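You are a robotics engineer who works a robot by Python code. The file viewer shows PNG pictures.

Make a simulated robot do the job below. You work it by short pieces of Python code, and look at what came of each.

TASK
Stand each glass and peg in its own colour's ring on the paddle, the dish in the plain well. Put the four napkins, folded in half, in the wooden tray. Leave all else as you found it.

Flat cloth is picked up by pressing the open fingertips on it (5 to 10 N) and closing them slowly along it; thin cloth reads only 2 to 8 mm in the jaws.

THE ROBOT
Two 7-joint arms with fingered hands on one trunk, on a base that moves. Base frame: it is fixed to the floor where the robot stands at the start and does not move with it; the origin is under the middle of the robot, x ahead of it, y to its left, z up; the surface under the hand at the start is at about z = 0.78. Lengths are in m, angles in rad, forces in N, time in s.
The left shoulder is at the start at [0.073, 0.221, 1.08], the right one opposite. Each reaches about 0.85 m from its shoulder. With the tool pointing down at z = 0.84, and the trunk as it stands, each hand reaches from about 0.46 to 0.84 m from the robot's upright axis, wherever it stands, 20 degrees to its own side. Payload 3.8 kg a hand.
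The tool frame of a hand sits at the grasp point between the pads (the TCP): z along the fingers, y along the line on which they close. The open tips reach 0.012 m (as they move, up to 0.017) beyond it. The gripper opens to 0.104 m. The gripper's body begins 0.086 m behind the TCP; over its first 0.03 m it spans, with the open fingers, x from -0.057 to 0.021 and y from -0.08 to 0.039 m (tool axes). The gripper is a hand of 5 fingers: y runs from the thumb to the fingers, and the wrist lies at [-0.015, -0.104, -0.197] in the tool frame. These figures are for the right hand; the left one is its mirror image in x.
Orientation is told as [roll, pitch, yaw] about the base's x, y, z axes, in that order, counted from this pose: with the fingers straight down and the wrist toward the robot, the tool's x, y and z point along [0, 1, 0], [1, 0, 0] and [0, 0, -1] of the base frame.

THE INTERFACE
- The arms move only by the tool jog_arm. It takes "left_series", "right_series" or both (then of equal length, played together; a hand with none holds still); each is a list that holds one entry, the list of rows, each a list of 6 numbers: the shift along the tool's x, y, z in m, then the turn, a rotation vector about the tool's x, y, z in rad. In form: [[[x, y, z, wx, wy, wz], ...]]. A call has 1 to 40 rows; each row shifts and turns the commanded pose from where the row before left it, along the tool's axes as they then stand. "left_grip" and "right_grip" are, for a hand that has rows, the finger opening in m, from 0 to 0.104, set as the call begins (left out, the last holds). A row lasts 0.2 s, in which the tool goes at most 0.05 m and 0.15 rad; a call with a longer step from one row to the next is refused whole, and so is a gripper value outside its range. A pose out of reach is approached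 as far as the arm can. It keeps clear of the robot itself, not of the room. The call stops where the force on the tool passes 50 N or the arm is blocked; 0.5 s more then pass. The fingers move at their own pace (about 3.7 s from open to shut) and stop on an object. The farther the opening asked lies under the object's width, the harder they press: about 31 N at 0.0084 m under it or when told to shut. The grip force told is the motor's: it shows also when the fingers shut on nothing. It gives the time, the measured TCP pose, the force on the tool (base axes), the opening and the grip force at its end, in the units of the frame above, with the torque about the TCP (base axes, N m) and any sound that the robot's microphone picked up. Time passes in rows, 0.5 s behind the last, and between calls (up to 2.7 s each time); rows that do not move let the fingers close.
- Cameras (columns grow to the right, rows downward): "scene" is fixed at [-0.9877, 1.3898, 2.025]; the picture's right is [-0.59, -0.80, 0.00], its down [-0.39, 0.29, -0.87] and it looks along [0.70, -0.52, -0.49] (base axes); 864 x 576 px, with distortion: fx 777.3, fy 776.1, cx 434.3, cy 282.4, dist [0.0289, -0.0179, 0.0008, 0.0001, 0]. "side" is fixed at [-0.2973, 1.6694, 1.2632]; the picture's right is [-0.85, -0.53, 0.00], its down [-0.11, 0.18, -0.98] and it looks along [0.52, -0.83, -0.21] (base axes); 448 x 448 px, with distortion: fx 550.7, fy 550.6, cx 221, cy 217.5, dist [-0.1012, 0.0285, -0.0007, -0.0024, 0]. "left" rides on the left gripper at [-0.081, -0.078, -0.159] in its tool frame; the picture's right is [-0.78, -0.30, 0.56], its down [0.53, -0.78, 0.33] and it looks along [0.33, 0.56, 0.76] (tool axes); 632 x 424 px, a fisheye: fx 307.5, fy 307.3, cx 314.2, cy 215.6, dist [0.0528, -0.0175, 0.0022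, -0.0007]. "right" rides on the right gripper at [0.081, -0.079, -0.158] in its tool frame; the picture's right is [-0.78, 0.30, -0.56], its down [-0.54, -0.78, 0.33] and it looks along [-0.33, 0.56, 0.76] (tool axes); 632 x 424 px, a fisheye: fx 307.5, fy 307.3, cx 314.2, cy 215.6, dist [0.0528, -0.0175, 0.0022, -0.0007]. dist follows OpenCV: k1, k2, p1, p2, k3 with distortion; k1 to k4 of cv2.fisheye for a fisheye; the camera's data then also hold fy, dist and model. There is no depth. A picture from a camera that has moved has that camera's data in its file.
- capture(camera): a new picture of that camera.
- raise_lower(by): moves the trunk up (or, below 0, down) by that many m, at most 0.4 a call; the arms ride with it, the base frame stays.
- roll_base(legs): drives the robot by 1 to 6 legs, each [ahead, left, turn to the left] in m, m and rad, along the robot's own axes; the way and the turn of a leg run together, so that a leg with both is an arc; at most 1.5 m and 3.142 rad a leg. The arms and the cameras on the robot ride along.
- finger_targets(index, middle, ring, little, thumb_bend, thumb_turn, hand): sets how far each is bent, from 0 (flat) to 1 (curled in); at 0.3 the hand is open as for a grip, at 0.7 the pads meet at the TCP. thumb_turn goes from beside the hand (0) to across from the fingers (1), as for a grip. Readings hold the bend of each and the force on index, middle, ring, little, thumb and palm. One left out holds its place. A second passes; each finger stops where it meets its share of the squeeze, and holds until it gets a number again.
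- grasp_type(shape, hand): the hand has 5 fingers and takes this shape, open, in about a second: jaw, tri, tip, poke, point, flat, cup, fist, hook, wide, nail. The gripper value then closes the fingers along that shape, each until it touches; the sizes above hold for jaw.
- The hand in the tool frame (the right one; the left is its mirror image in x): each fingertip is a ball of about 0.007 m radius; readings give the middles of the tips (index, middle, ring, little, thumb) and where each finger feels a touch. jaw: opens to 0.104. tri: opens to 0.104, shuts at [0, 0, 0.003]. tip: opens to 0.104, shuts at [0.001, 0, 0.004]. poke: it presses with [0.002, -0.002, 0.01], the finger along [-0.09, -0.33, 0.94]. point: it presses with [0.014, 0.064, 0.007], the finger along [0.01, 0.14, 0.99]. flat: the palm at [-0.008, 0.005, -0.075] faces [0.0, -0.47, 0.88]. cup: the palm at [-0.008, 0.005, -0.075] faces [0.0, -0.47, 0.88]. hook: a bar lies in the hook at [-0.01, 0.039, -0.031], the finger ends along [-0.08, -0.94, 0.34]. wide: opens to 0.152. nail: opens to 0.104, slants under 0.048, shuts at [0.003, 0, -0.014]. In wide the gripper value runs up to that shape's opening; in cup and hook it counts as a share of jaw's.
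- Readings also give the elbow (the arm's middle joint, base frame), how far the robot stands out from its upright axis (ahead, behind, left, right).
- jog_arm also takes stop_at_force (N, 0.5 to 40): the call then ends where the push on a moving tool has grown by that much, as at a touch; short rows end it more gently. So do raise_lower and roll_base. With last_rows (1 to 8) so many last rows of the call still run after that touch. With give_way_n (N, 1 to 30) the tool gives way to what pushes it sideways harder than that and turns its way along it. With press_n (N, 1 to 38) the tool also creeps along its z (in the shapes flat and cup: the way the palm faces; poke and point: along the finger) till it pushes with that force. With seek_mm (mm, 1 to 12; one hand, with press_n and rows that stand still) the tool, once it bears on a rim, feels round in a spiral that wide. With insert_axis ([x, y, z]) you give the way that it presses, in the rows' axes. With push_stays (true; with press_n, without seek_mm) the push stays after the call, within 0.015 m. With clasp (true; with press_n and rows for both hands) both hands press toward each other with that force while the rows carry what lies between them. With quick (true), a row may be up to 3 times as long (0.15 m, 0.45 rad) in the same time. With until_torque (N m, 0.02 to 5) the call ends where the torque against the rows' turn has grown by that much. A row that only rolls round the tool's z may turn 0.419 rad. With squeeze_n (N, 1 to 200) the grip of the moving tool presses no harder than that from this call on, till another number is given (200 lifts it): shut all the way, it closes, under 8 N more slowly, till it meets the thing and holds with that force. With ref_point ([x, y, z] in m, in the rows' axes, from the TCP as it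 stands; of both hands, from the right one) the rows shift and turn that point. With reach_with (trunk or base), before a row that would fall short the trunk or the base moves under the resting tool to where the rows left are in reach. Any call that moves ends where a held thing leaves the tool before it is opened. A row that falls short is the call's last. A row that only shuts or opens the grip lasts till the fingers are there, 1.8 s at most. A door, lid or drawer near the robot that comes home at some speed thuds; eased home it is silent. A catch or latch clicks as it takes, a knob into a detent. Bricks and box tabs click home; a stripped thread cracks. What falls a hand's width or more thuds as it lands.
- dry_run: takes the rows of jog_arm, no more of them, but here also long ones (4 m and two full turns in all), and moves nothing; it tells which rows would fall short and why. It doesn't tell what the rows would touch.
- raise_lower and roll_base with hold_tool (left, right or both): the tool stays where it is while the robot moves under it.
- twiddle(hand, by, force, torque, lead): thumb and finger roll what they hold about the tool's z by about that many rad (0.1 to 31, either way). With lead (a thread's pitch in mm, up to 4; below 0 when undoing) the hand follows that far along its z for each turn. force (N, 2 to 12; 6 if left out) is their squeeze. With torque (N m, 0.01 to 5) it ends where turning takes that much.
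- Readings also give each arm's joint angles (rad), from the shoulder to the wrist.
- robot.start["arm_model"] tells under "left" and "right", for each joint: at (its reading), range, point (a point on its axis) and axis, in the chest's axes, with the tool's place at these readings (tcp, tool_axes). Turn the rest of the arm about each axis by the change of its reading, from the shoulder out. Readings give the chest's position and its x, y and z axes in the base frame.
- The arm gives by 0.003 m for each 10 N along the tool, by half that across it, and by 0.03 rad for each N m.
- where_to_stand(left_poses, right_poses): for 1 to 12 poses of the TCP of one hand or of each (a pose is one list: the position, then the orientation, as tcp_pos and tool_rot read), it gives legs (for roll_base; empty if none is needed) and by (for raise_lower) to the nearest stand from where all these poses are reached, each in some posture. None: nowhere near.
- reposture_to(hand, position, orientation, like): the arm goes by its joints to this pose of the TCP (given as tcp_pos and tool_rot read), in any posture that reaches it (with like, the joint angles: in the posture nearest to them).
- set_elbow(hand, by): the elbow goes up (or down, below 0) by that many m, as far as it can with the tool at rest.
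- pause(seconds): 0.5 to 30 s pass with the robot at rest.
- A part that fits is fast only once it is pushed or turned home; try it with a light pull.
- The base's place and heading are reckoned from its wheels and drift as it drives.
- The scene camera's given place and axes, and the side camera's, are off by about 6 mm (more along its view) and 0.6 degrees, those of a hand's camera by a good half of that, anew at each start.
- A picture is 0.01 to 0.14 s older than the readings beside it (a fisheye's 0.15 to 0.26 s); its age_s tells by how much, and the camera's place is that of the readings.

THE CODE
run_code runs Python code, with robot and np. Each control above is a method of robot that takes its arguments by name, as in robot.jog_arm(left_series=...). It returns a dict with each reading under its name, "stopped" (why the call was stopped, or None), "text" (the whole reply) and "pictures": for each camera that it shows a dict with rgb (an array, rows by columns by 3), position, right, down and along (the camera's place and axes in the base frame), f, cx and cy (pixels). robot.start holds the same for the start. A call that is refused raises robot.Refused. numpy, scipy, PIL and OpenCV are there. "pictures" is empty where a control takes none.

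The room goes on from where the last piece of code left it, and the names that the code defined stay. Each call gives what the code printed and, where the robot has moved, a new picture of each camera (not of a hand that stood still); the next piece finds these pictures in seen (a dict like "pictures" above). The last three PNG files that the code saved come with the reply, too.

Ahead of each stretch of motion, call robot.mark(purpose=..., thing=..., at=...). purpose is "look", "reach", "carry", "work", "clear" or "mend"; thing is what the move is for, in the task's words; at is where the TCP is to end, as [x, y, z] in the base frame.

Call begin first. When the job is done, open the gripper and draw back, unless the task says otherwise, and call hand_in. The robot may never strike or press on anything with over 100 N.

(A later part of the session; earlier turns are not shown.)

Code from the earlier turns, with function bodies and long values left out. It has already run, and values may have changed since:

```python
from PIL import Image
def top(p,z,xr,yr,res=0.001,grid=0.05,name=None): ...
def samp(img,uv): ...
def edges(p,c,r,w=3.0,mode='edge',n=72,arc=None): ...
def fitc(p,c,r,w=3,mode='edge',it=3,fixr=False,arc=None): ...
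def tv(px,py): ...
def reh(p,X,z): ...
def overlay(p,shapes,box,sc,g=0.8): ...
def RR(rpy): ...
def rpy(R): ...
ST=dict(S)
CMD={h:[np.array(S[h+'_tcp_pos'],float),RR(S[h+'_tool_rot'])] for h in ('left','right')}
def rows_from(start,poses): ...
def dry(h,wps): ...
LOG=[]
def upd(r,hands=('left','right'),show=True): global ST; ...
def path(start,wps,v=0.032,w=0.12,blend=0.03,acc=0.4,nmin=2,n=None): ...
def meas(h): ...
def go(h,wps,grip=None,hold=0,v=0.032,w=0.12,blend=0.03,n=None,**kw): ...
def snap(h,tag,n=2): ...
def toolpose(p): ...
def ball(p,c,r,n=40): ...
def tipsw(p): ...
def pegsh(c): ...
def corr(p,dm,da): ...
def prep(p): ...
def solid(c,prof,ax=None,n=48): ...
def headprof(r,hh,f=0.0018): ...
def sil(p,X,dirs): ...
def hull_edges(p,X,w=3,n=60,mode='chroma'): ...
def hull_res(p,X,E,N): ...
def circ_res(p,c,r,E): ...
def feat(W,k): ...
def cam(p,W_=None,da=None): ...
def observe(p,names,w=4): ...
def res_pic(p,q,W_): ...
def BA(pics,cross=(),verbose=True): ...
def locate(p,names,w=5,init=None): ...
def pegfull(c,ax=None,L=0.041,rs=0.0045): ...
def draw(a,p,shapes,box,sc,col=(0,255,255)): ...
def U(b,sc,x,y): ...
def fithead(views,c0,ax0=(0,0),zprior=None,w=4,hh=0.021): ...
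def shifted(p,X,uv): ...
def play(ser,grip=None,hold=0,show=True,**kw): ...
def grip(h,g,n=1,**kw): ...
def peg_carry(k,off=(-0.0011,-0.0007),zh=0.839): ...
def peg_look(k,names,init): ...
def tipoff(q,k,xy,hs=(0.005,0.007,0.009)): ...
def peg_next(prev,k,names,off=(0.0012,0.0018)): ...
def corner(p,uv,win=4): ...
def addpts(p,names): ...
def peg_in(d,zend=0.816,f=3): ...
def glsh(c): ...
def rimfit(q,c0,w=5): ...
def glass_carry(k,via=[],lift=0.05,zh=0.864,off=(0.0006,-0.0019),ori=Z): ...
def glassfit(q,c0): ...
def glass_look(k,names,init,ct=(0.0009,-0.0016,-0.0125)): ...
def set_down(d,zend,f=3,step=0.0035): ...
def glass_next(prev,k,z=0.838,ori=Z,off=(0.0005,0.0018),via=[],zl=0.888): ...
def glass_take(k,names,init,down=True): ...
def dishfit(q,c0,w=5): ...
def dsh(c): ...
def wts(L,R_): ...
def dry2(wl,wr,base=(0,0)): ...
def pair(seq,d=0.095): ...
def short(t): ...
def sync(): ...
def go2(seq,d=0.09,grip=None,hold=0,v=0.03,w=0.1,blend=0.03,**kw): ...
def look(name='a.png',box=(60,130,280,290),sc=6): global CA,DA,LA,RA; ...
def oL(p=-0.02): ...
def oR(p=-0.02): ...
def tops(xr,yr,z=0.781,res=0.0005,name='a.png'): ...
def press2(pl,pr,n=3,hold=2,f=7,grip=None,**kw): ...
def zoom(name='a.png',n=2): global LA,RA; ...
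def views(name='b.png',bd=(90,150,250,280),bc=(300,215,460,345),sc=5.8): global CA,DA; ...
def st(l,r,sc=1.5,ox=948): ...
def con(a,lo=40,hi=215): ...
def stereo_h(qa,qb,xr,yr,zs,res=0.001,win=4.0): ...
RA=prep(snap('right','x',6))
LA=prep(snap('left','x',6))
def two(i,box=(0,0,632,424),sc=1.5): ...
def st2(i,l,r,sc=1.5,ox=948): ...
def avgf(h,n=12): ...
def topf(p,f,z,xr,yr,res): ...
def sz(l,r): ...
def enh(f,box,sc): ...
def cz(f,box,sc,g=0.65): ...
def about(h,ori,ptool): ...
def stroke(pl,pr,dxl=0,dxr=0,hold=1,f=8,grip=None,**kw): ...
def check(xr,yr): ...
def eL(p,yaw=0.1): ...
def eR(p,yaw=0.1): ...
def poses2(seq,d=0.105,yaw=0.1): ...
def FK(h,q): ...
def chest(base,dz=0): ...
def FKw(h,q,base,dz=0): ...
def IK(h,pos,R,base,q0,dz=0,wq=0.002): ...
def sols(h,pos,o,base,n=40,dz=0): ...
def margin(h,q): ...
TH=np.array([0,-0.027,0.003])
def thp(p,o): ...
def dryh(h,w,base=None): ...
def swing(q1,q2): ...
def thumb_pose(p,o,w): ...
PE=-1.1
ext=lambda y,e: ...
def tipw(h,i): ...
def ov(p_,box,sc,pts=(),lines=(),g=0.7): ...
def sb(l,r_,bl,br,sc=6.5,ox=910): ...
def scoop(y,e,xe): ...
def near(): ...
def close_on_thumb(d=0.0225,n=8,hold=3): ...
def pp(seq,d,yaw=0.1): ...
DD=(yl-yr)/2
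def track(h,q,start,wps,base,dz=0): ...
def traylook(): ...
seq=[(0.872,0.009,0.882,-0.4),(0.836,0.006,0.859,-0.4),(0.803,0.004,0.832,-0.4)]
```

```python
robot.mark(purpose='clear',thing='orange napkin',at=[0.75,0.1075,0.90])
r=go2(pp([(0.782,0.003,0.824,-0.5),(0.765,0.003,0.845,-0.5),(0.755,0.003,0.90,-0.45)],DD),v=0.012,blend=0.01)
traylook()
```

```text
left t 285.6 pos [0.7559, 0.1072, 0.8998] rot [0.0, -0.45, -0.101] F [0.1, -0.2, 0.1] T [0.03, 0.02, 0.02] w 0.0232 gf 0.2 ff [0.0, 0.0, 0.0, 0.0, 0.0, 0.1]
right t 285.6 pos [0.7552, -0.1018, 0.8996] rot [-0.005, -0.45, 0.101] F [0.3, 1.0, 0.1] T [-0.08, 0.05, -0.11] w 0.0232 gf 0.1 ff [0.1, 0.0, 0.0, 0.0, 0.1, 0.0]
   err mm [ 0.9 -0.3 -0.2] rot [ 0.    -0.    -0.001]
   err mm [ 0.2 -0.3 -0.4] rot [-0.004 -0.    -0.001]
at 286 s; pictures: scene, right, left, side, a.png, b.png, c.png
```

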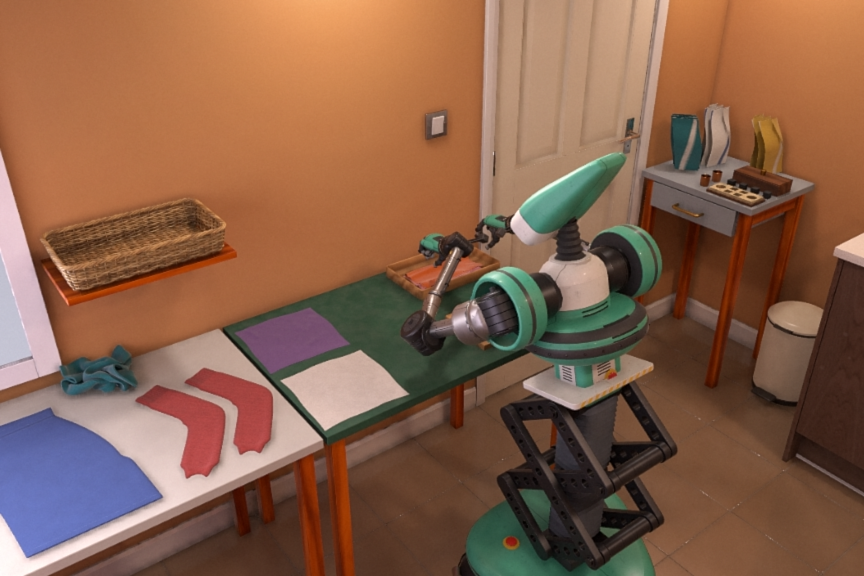

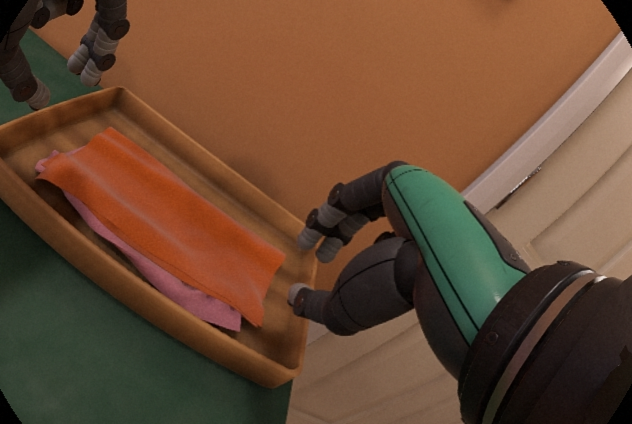

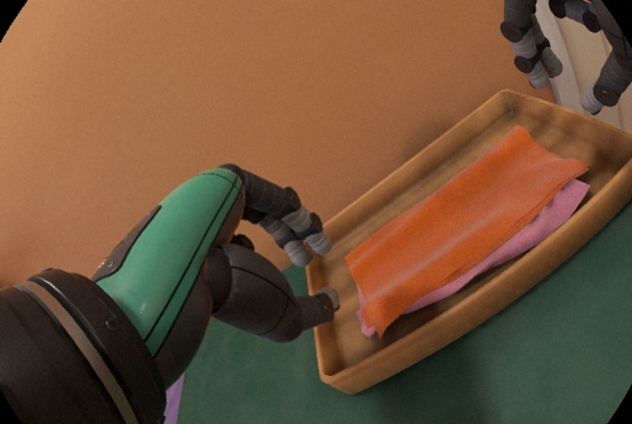

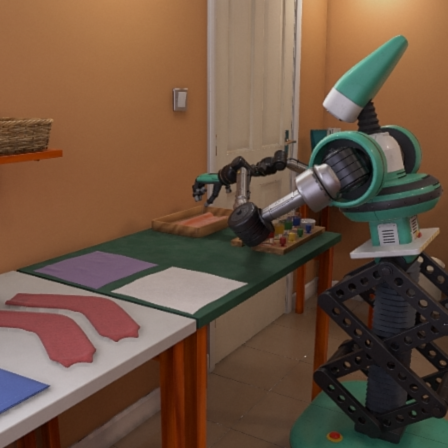

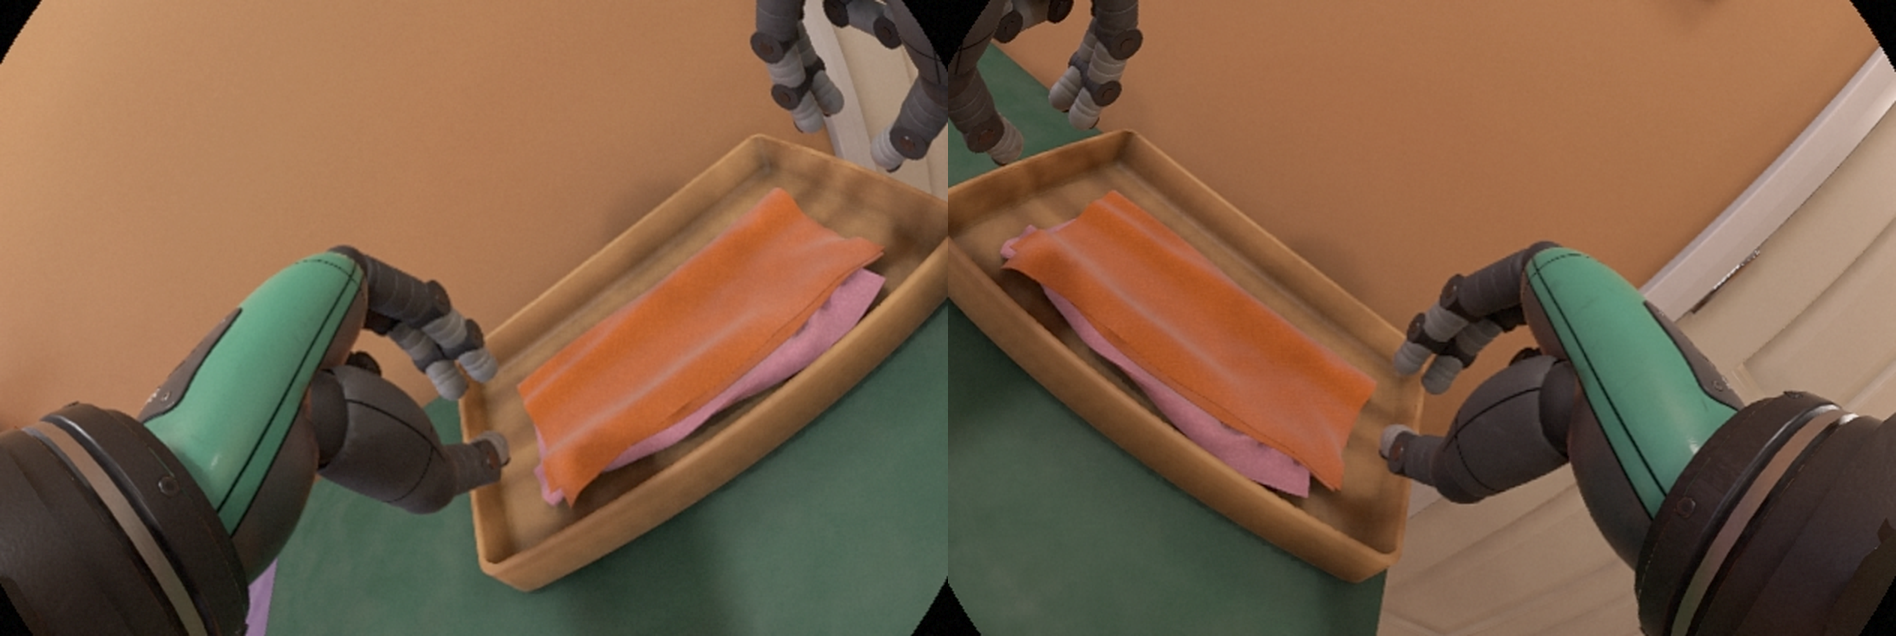

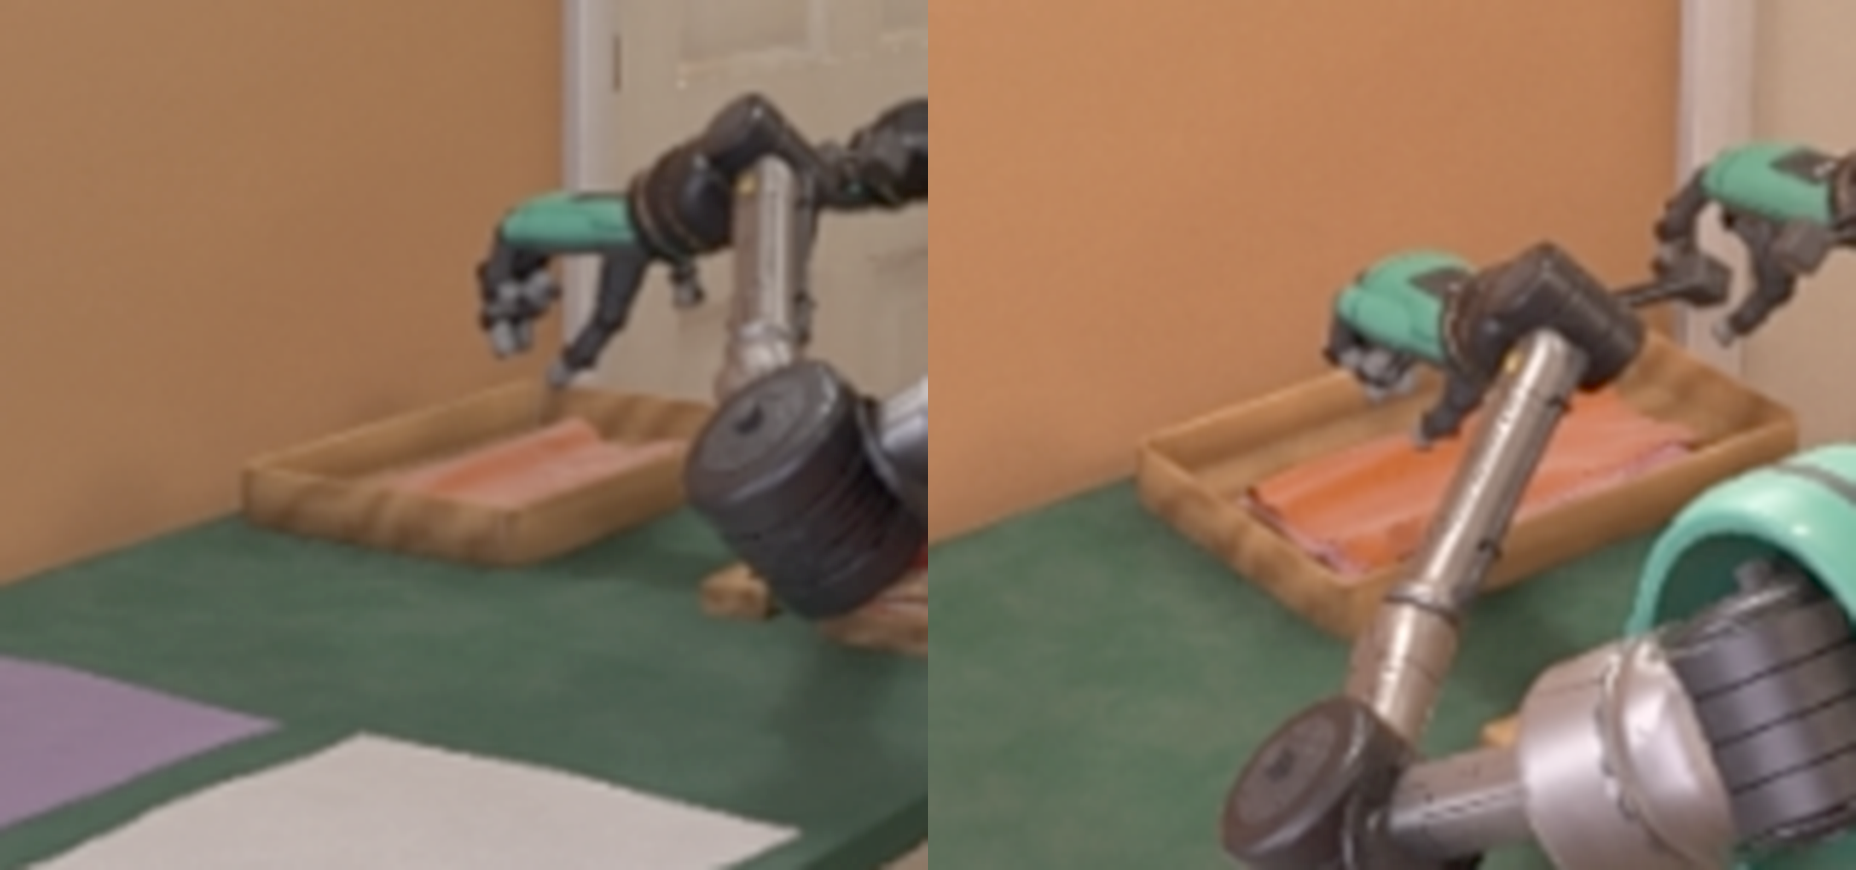

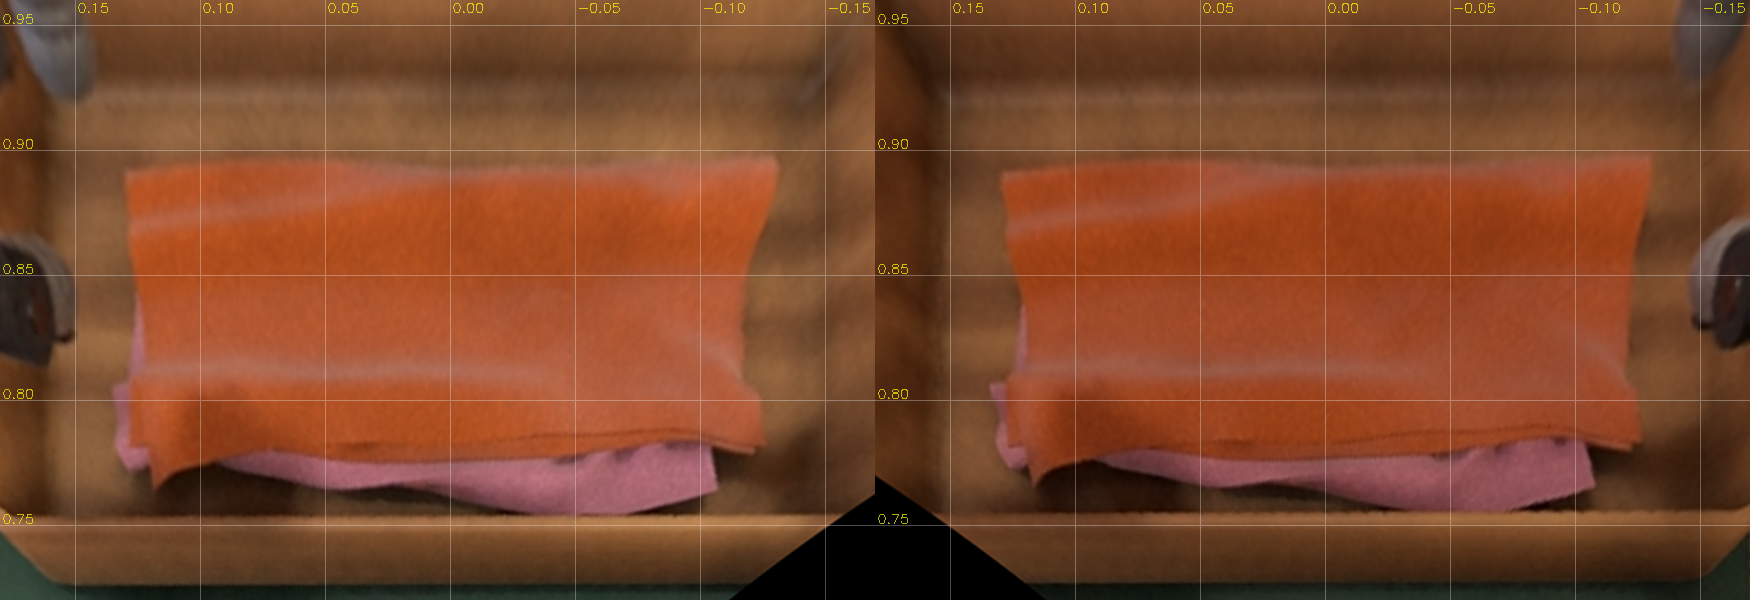

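```python
B=(-0.205,0.39); yc=0.598
print(ST['robot x, y, heading'],ST['left_elbow'] if 'left_elbow' in ST else [k for k in ST])
sh=np.array([B[0]-ST['robot x, y, heading'][0],B[1]-ST['robot x, y, heading'][1],0])
def seqs(yc,xn):
    out=[]
    for s,e in ((1,eL),(-1,eR)):
        y=yc+s*DD
        out.append([(thp([xn+0.028,y,0.85],e(-0.25)),e(-0.25)),(thp([xn+0.028,y,0.7935],e(-0.25)),e(-0.25)),(thp([0.351,y,0.787],e(-0.25)),e(-0.25)),
                (thumb_pose([0.325,y,0.82],e(-0.5),0.052),e(-0.5)),(thumb_pose([0.300,y,0.78],e(-0.9),0.052),e(-0.9)),(thumb_pose([0.312,y,0.742],e(PE),0.052),e(PE))]+scoop(y,e,0.343))
    return out
wl,wr=seqs(yc,0.368)
print(TH)
print(dry2(wl,wr,B))
for k in ST:
    if 'joint' in k or 'elbow' in k: print(k,ST[k])
# history of the orange drag
for l in LOG[-22:]:
    print(l.get('t'),l.get('robot x, y, heading'),l.get('left_tcp_pos'),l.get('left_tool_rot'),l.get('left_grip_width'),l.get('left_force'),l.get('right_tcp_pos'))
```

```text
[0.0954, 0.1209, -0.004] [0.404, 0.3958, 0.919]
[ 0.    -0.027  0.003]
every row is in reach
left_joint angles [1.141, 0.276, -0.934, 1.669, 0.072, -1.271, 0.897]
left_elbow [0.404, 0.3958, 0.919]
right_joint angles [0.873, 0.794, -0.548, 1.871, 0.459, -1.011, 0.602]
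right_elbow [0.315, -0.3, 0.923]
right joints allow a turn about the tool's z of [3.491, -3.316]
left joints allow a turn about the tool's z of [2.443, -1.92]
198.4 [0.0613, 0.1216, -0.007] [0.4956, 0.4202, 0.7936] [0.002, -0.014, -0.201] 0.0354 [0.2, -0.4, 3.9] [0.4989, 0.2495, 0.7931]
201.1 [0.0614, 0.1216, -0.007] [0.4872, 0.4221, 0.7947] [0.002, -0.011, -0.203] 0.0829 [0.0, -0.4, -0.2] [0.4916, 0.2501, 0.7964]
202.4 [0.0614, 0.1216, -0.007] [0.4869, 0.4214, 0.7927] [0.0, -0.014, -0.201] 0.0818 [-0.4, 0.0, 6.8] [0.4912, 0.25, 0.793]
204.9 [0.0614, 0.1216, -0.007] [0.488, 0.4222, 0.7927] [0.002, -0.023, -0.199] 0.0194 [2.7, 1.1, 7.1] [0.4932, 0.2496, 0.7931]
205.9 [0.0613, 0.1216, -0.007] [0.4866, 0.4218, 0.8134] [-0.003, -0.03, -0.199] 0.0322 [0.1, -0.4, 0.2] [0.4868, 0.2505, 0.815]
212.3 [-0.2055, 0.1218, 0.0] [0.483, 0.4255, 0.8135] [-0.005, -0.028, -0.188] 0.0377 [-0.4, -0.3, -0.1] [0.484, 0.2536, 0.8146]
213.7 [-0.2054, 0.1218, 0.0] [0.441, 0.4232, 0.8033] [0.0, -0.248, -0.197] 0.0377 [-0.4, -0.2, 0.0] [0.4636, 0.2492, 0.8035]
215.0 [-0.2055, 0.1218, 0.0] [0.4412, 0.4226, 0.8] [0.0, -0.246, -0.197] 0.0409 [-1.1, 0.4, 2.9] [0.464, 0.2491, 0.8017]
217.7 [-0.2054, 0.1218, 0.0] [0.3796, 0.4219, 0.8007] [0.0, -0.251, -0.199] 0.0426 [4.9, -0.7, 8.4] [0.3804, 0.2487, 0.8018]
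220.4 [-0.2054, 0.1218, 0.0] [0.2826, 0.4414, 0.7947] [0.005, -1.002, -0.106] 0.0418 [0.1, -0.2, -0.1] [0.2724, 0.0809, 0.9053]
224.6 [-0.2054, 0.1218, 0.0] [0.2828, 0.4413, 0.7946] [0.003, -1.002, -0.106] 0.0418 [-0.2, 0.1, 0.0] [0.2754, 0.1748, 0.8503]
226.3 [-0.2054, 0.1218, 0.0] [0.3245, 0.4319, 0.773] [-0.014, -1.094, -0.085] 0.0505 [-0.3, -0.3, 0.3] [0.3239, 0.2233, 0.7728]
228.8 [-0.2054, 0.1218, 0.0] [0.3423, 0.4324, 0.807] [-0.014, -1.094, -0.085] 0.051 [0.1, -0.1, 0.3] [0.3424, 0.2255, 0.8072]
231.4 [-0.2054, 0.1218, 0.0] [0.3312, 0.4338, 0.7887] [-0.01, -1.098, -0.087] 0.0 [0.1, 0.9, 2.7] [0.3316, 0.2238, 0.7878]
235.6 [-0.2054, 0.1218, 0.0] [0.4365, 0.4334, 1.0649] [0.0, -0.452, -0.098] 0.0 [-0.2, -0.5, 0.3] [0.4348, 0.2245, 1.0646]
247.1 [0.0956, 0.1209, -0.004] [0.7352, 0.4295, 1.0652] [-0.003, -0.445, -0.098] 0.0 [-0.2, -0.4, 0.3] [0.7329, 0.2205, 1.0653]
250.6 [0.0954, 0.1209, -0.004] [0.7253, 0.1143, 1.0659] [-0.002, -0.452, -0.1] 0.0 [-0.2, -0.6, 0.3] [0.7255, -0.0954, 1.0659]
260.6 [0.0954, 0.1209, -0.004] [0.9035, 0.116, 0.8959] [0.0, -0.398, -0.103] 0.0 [0.0, -0.9, 0.2] [0.9039, -0.0931, 0.896]
271.7 [0.0954, 0.1209, -0.004] [0.8035, 0.1082, 0.8319] [0.0, -0.4, -0.103] 0.0 [0.0, -0.5, -0.1] [0.8031, -0.1014, 0.8322]
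281.2 [0.0954, 0.1209, -0.004] [0.8051, 0.1075, 0.8184] [-0.001, -0.499, -0.103] 0.0 [-0.4, -0.8, 0.7] [0.8056, -0.1025, 0.8187]
282.9 [0.0954, 0.1209, -0.004] [0.8054, 0.1076, 0.8187] [-0.003, -0.499, -0.103] 0.0232 [-0.1, -0.4, 0.2] [0.8056, -0.1024, 0.8187]
285.6 [0.0954, 0.1209, -0.004] [0.7559, 0.1072, 0.8998] [0.0, -0.45, -0.101] 0.0232 [0.1, -0.2, 0.1] [0.7552, -0.1018, 0.8996]
at 286 s; pictures: scene, side
```

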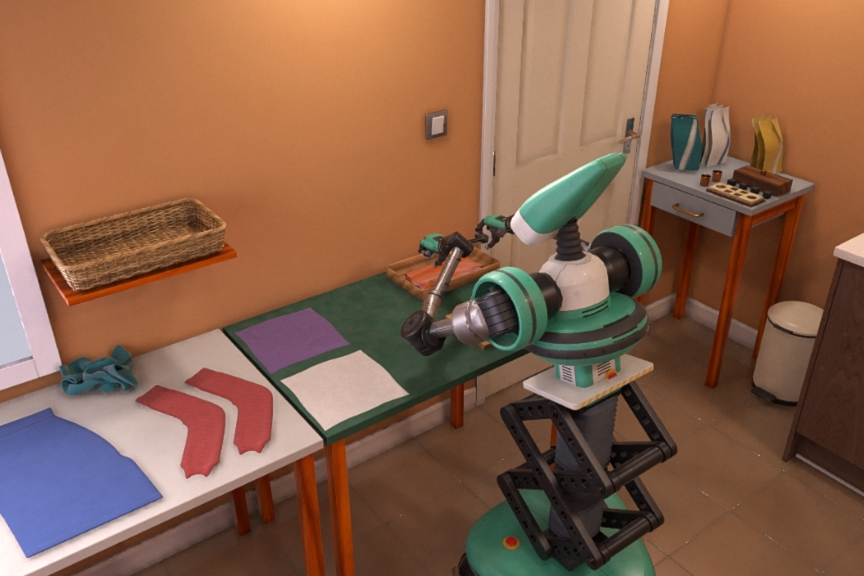

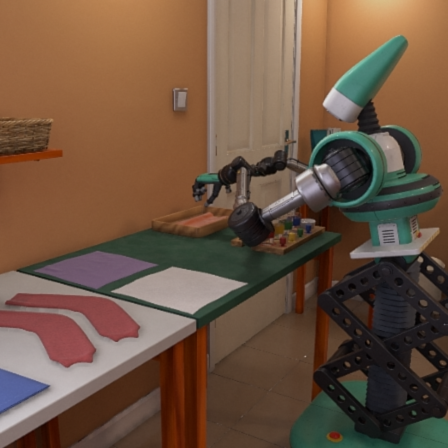

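```python
def drive(B,**kw):
    x,y,a=ST['robot x, y, heading'];d=np.array([B[0]-x,B[1]-y]);c,s=np.cos(a),np.sin(a)
    r=robot.roll_base(legs=[[float(c*d[0]+s*d[1]),float(-s*d[0]+c*d[1]),float(-a) if abs(a)>0.006 else 0.0]],**kw);upd(r);sync();print(ST['robot x, y, heading'],ST['left_elbow'],ST['right_elbow']);return r
robot.mark(purpose='reach',thing='white napkin',at=[0.42,0.70,0.80])
r=drive(B)
if not r['stopped']:
    DG=0.095
    wl=[(np.array([0.44,0.56,0.90]),eL(-0.35)),(thp([0.396,yc+DG,0.845],eL(-0.25)),eL(-0.25))]
    wr=[(np.array([0.44,0.36,0.90]),eR(-0.35)),(thp([0.396,yc-DG,0.845],eR(-0.25)),eR(-0.25))]
    r=go2((wl,wr),grip=0.04,v=0.04,blend=0.05)
look();tops((0.30,0.66),(0.42,0.78),0.781,0.0005,'c.png')
```

```text
left t 288.6 pos [0.4516, 0.3814, 0.9004] rot [0.0, -0.452, -0.092] F [0.0, -0.1, 0.2] T [0.02, 0.01, 0.03] w 0.0232 gf 0.2 ff [0.1, 0.1, 0.1, 0.0, 0.1, 0.0]
right t 288.6 pos [0.4535, 0.1717, 0.9004] rot [-0.004, -0.45, 0.112] F [-0.2, 0.8, 0.1] T [-0.05, 0.0, -0.09] w 0.0232 gf 0.1 ff [0.1, 0.0, 0.0, 0.1, 0.0, 0.1]
[-0.2115, 0.3869, 0.006] [0.098, 0.667, 0.9191] [0.0149, -0.0309, 0.9229]
left t 291.3 pos [0.4219, 0.6906, 0.8546] rot [0.002, -0.25, -0.105] F [0.0, -0.2, 0.2] T [0.03, 0.02, 0.03] w 0.0397 gf 0.1 ff [0.0, 0.1, 0.0, 0.0, 0.1, 0.1]
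right t 291.3 pos [0.4216, 0.5055, 0.8545] rot [0.003, -0.253, 0.096] F [0.2, 0.4, -0.2] T [-0.02, 0.0, -0.03] w 0.0394 gf 0.1 ff [0.0, 0.1, 0.0, 0.0, 0.1, 0.0]
   err mm [0.6 0.1 0. ] rot [ 0.002 -0.    -0.005]
   err mm [ 0.3 -0.  -0.1] rot [ 0.003 -0.003 -0.003]
at 291 s; pictures: scene, right, left, side, a.png, c.png
```

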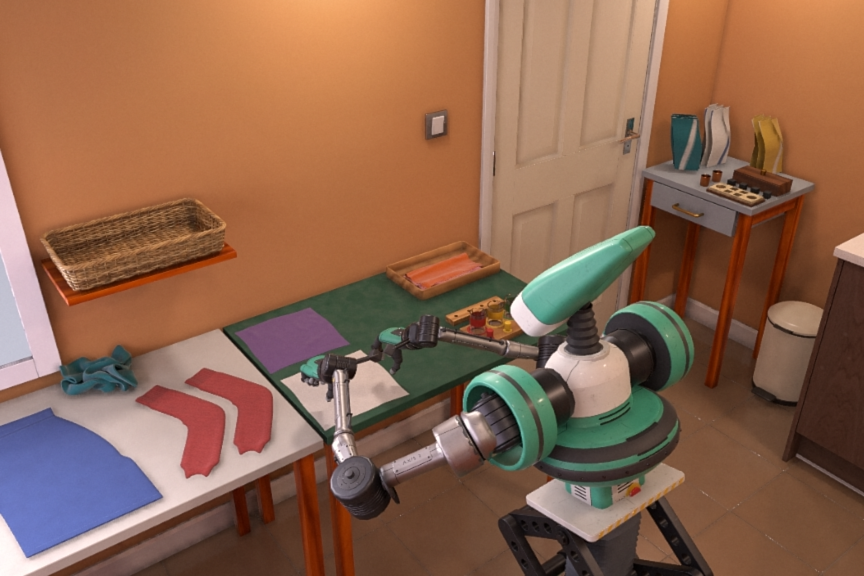

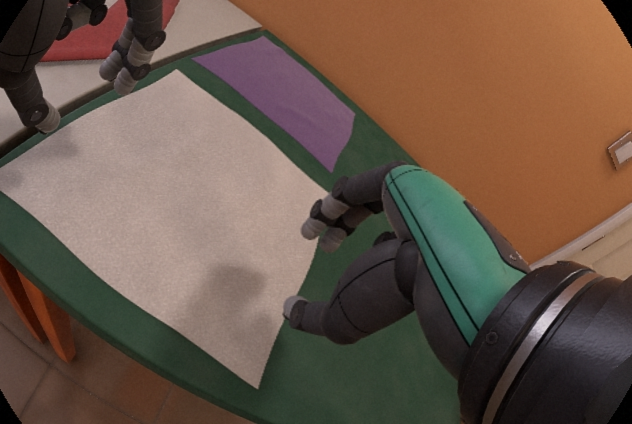

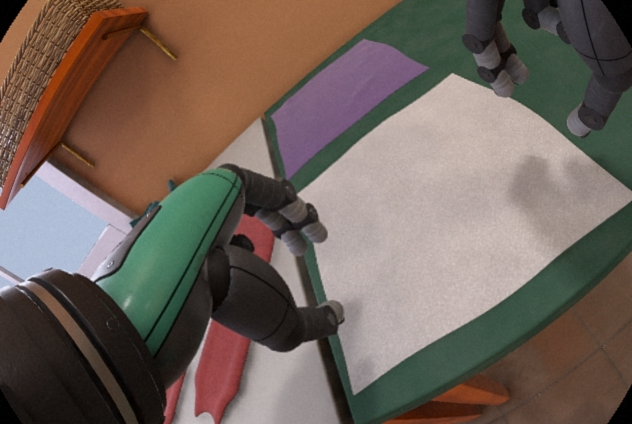

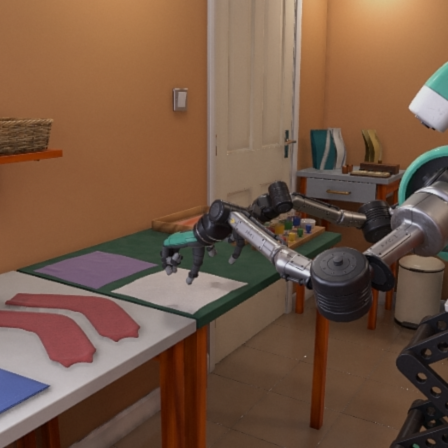

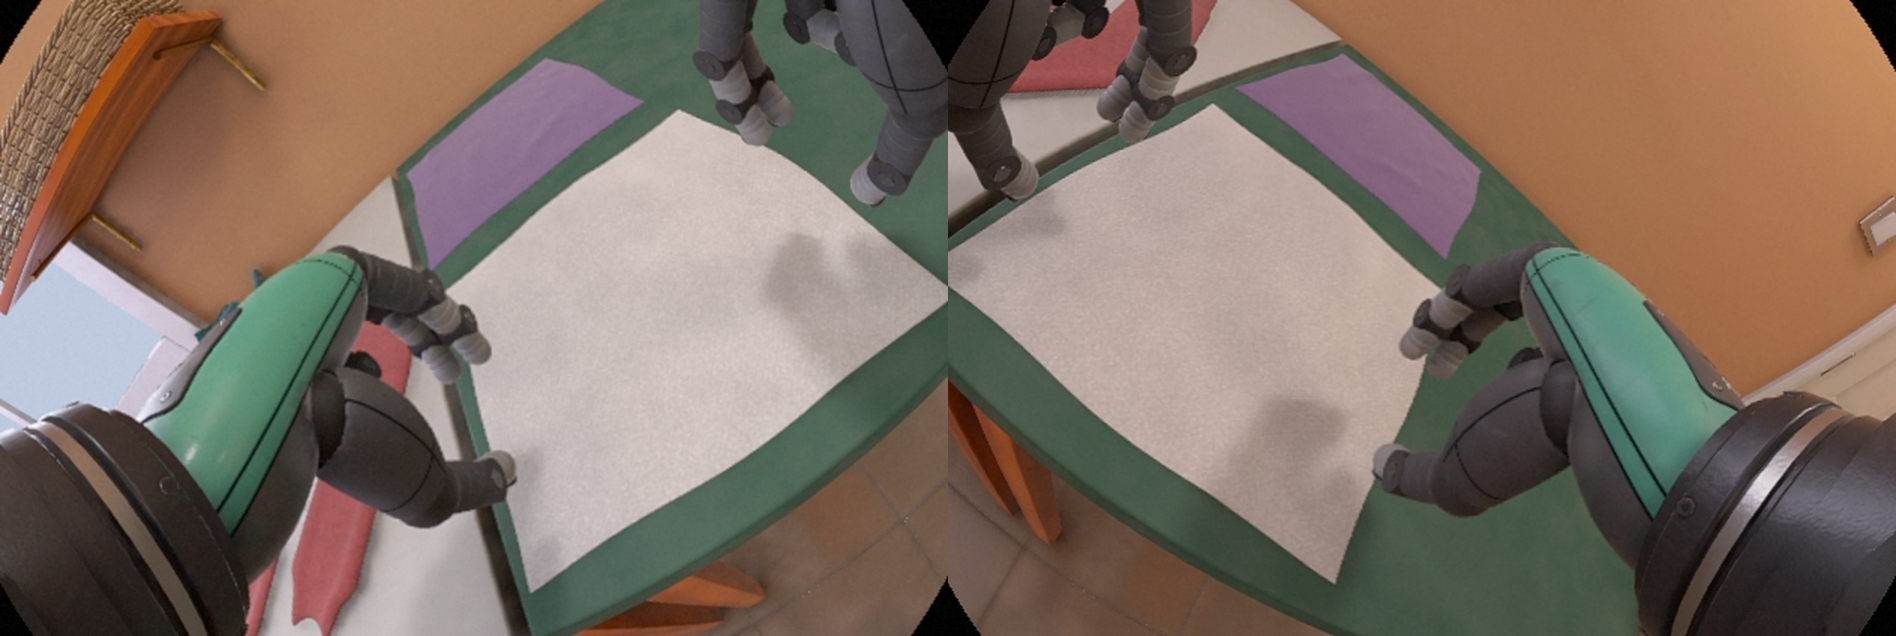

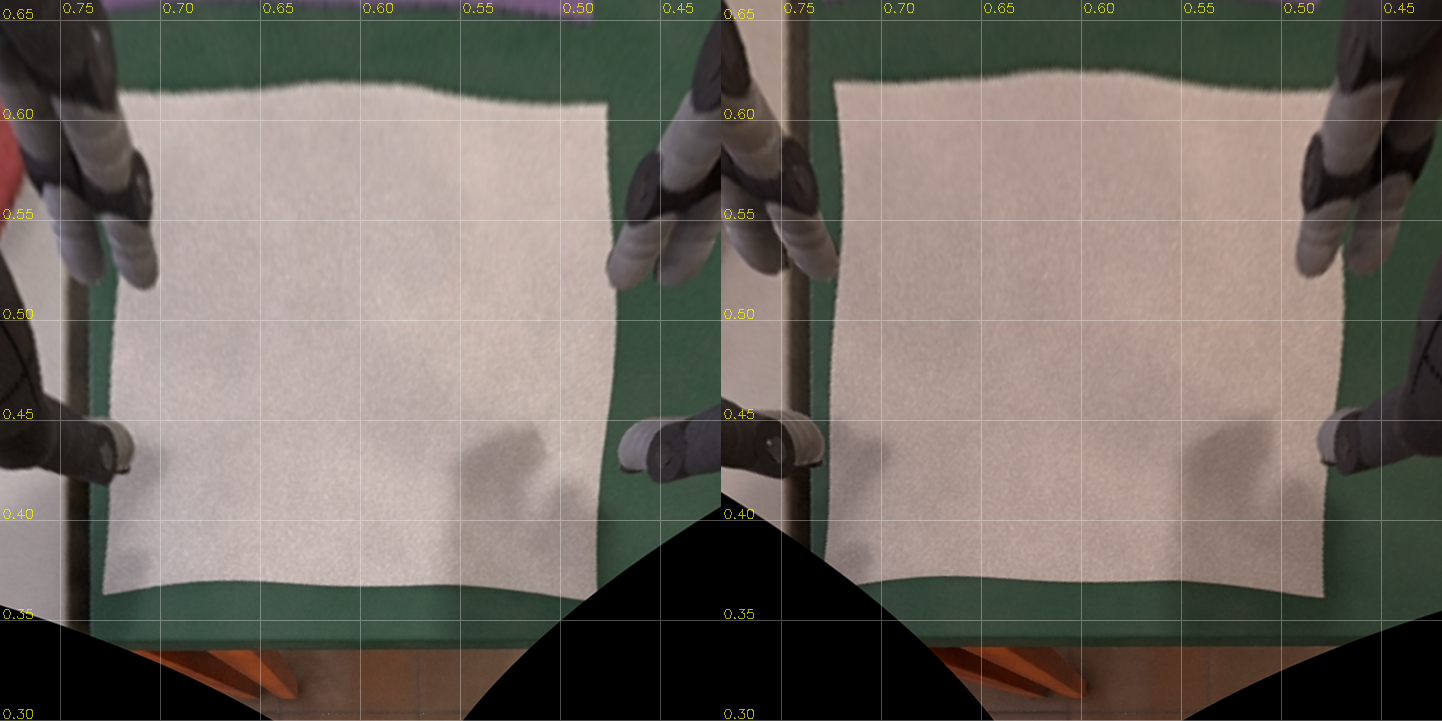

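```python
a=top(cam(LA),0.779,(0.31,0.39),(0.52,0.76),0.00015);b=top(cam(RA),0.779,(0.31,0.39),(0.45,0.69),0.00015)
Image.fromarray(np.vstack([np.clip((a/255.)**0.6*255,0,255).astype(np.uint8),np.clip((b/255.)**0.6*255,0,255).astype(np.uint8)])).save('a.png')
print(LA['position'],RA['position'])
views('b.png',bd=(100,250,260,380),bc=(270,340,430,470),sc=5.8)
```

```text
[0.2989 0.6205 0.9894] [0.3003 0.5746 0.9891]
at 291 s; pictures: a.png, b.png
```

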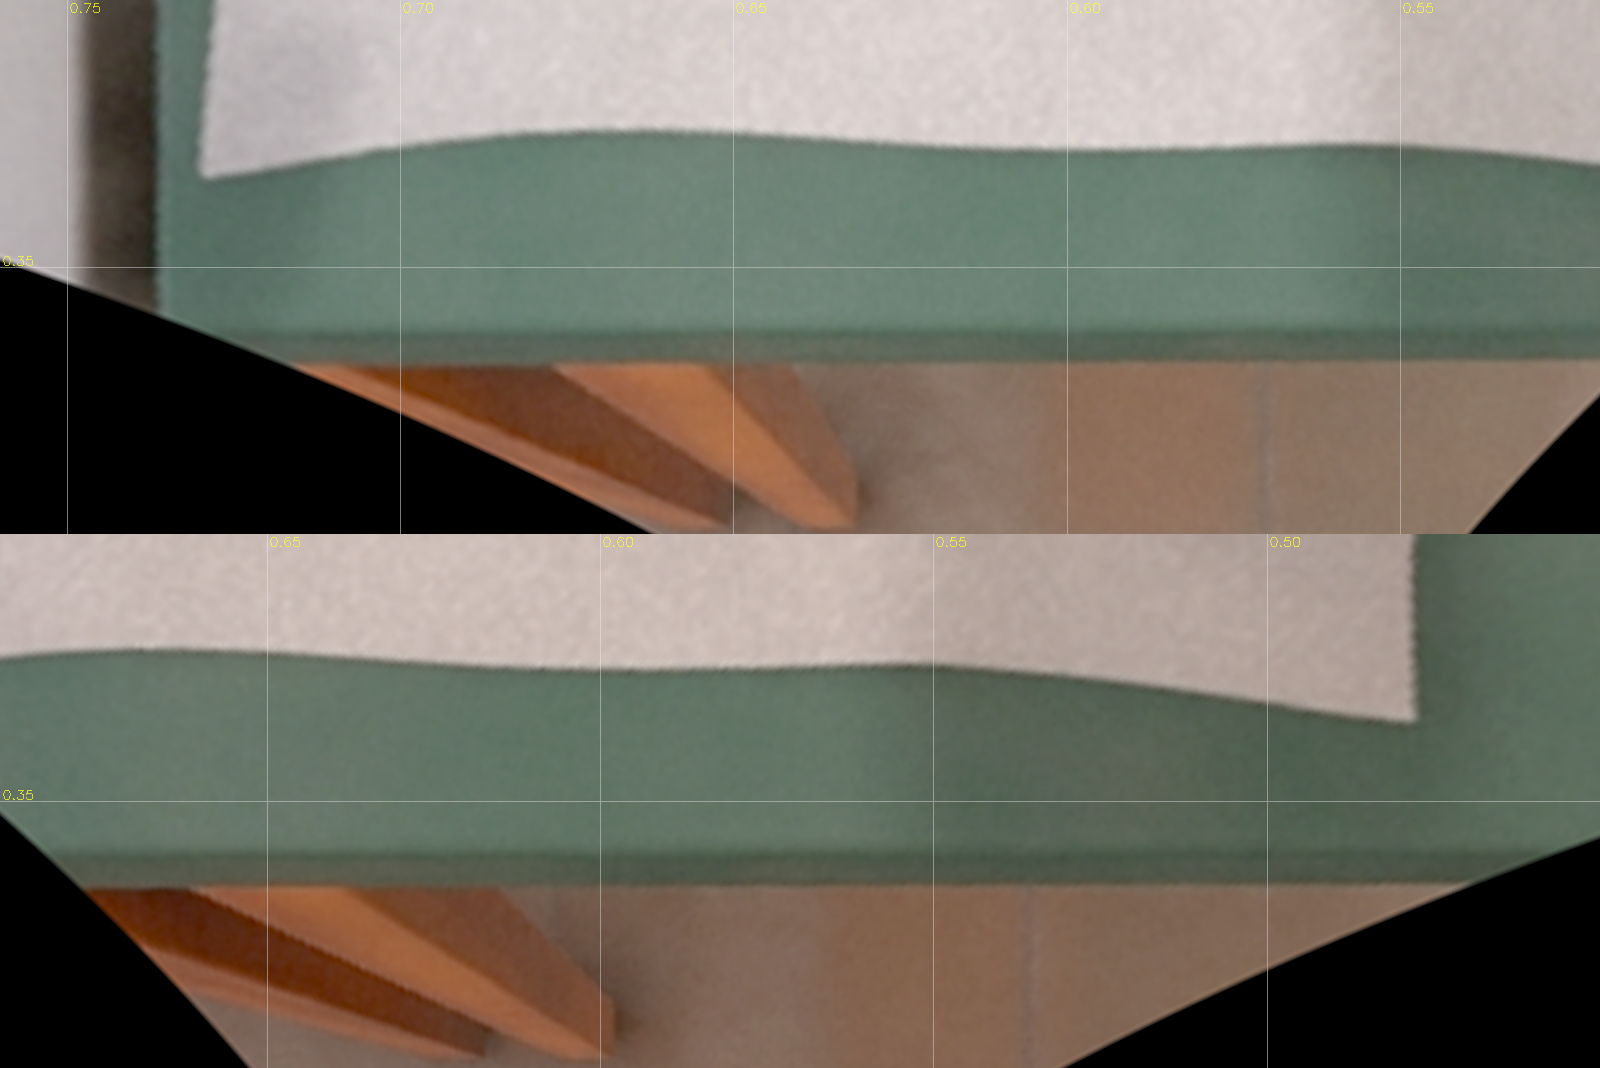

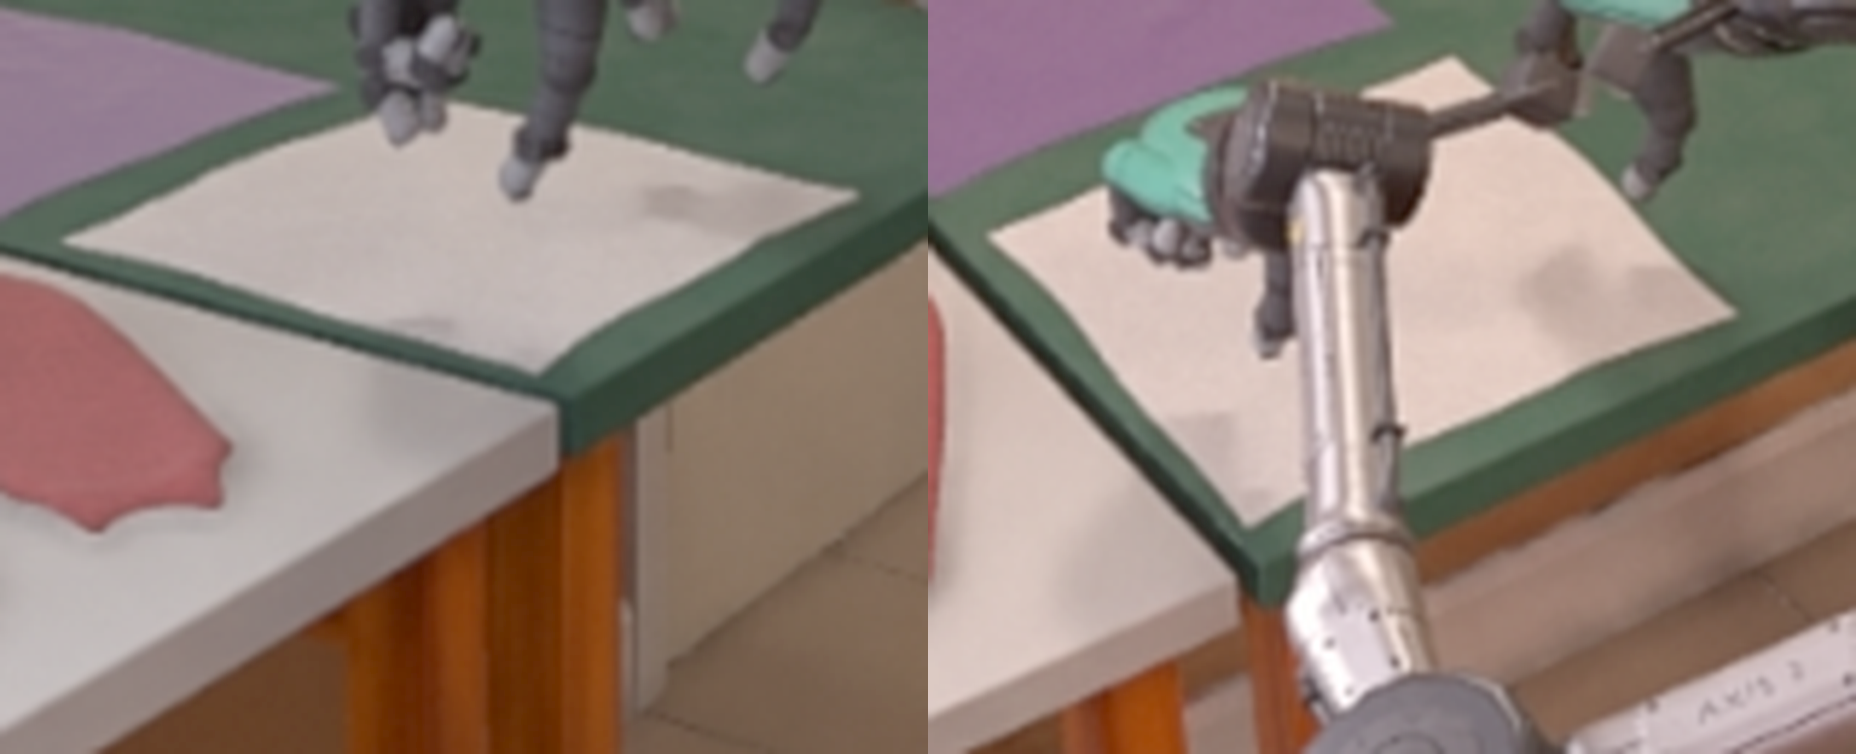

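```python
yc=0.604
def drag_on(xl,xr,yl,yr,v=0.02):
    r=go2(([(thp([xl,yl,0.7935],eL(-0.25)),eL(-0.25))],[(thp([xr,yr,0.7935],eR(-0.25)),eR(-0.25))]),v=v)
    r=play({'left':[],'right':[]},hold=4,press_n=3,push_stays=True)
    print('thumbs',tipw('left',4),tipw('right',4));return r
def drag_to(xl,xr,v=0.012):
    w={h:[(CMD[h][0]+np.array([x-tipw(h,4)[0],0,0]),CMD[h][1])] for h,x in (('left',xl),('right',xr))}
    r=go2((w['left'],w['right']),v=v,press_n=3)
    print('thumbs',tipw('left',4),tipw('right',4));return r
def to_front(yl,yr,xe):
    ws=[]
    for h,y,e in (('left',yl,eL),('right',yr,eR)):
        t=tipw(h,4)
        ws.append([(thp([t[0]+0.001,t[1],0.806],e(-0.27)),e(-0.27)),(thumb_pose([xe-0.02,y,0.815],e(-0.55),0.052),e(-0.55)),(thumb_pose([xe-0.046,y,0.785],e(-0.92),0.052),e(-0.92)),(thumb_pose([xe-0.044,y,0.757],e(-1.06),0.052),e(-1.06)),(thumb_pose([xe-0.033,y,0.742],e(PE),0.052),e(PE))])
    r=go2(tuple(ws),grip=0.052,v=0.016,w=0.11,blend=0.008);print('thumbs',tipw('left',4),tipw('right',4));return r
robot.mark(purpose='reach',thing='white napkin',at=[0.427,0.696,0.80])
r=drag_on(0.402,0.401,yc+0.095,yc-0.095)
if not r['stopped']:
    robot.mark(purpose='work',thing='white napkin',at=[0.376,0.696,0.80])
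    r=drag_to(0.350,0.351)
look();tops((0.28,0.64),(0.42,0.78),0.781,0.0005,'c.png')
```

```text
left t 292.8 pos [0.4276, 0.6963, 0.8027] rot [0.004, -0.25, -0.105] F [0.0, -0.3, 0.2] T [0.04, 0.0, 0.04] w 0.0397 gf 0.1 ff [0.1, 0.1, 0.0, 0.0, 0.1, 0.1]
right t 292.8 pos [0.4265, 0.5111, 0.8027] rot [0.003, -0.253, 0.096] F [0.3, 0.1, 0.3] T [0.0, 0.08, 0.02] w 0.0394 gf 0.1 ff [0.0, 0.0, 0.0, 0.1, 0.1, 0.1]
   err mm [ 0.3 -0.2 -0.4] rot [ 0.004 -0.    -0.004]
   err mm [ 0.2 -0.4 -0.4] rot [ 0.003 -0.003 -0.003]
left t 293.9 pos [0.4285, 0.6964, 0.8007] rot [0.004, -0.25, -0.103] F [-1.2, 0.0, 3.7] T [0.06, 0.13, 0.04] w 0.04 gf 0.0 ff [0.1, 0.0, 0.1, 0.0, 2.7, 0.1]
right t 293.9 pos [0.4267, 0.5112, 0.8017] rot [0.005, -0.251, 0.096] F [0.1, 0.1, 2.6] T [-0.05, 0.13, -0.03] w 0.0397 gf 0.2 ff [0.0, 0.2, 0.1, 0.1, 0.3, 0.0]
   err mm [0.3 0.  1. ] rot [ 0.004 -0.    -0.002]
   err mm [-0.2 -0.4  0.9] rot [ 0.005 -0.001 -0.003]
thumbs [0.4022 0.6993 0.7914] [0.4001 0.5089 0.7915]
left t 295.8 pos [0.3801, 0.6959, 0.7995] rot [0.004, -0.256, -0.107] F [4.8, -0.4, 8.7] T [0.05, 0.13, 0.05] w 0.0403 gf 0.1 ff [0.0, 0.0, 0.0, 0.1, 5.9, 0.0]
right t 295.8 pos [0.3816, 0.5111, 0.8005] rot [0.003, -0.255, 0.096] F [5.6, 0.8, 8.8] T [-0.02, 0.12, -0.04] w 0.0403 gf 0.2 ff [0.0, 0.1, 0.1, 0.0, 1.4, 0.1]
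   err mm [ 3.6 -0.4  1.8] rot [ 0.003 -0.006 -0.006]
   err mm [ 3.3 -0.5  1.8] rot [ 0.003 -0.005 -0.003]
thumbs [0.3566 0.6976 0.7911] [0.3585 0.5092 0.7926]
at 296 s; pictures: scene, right, left, side, a.png, c.png
```

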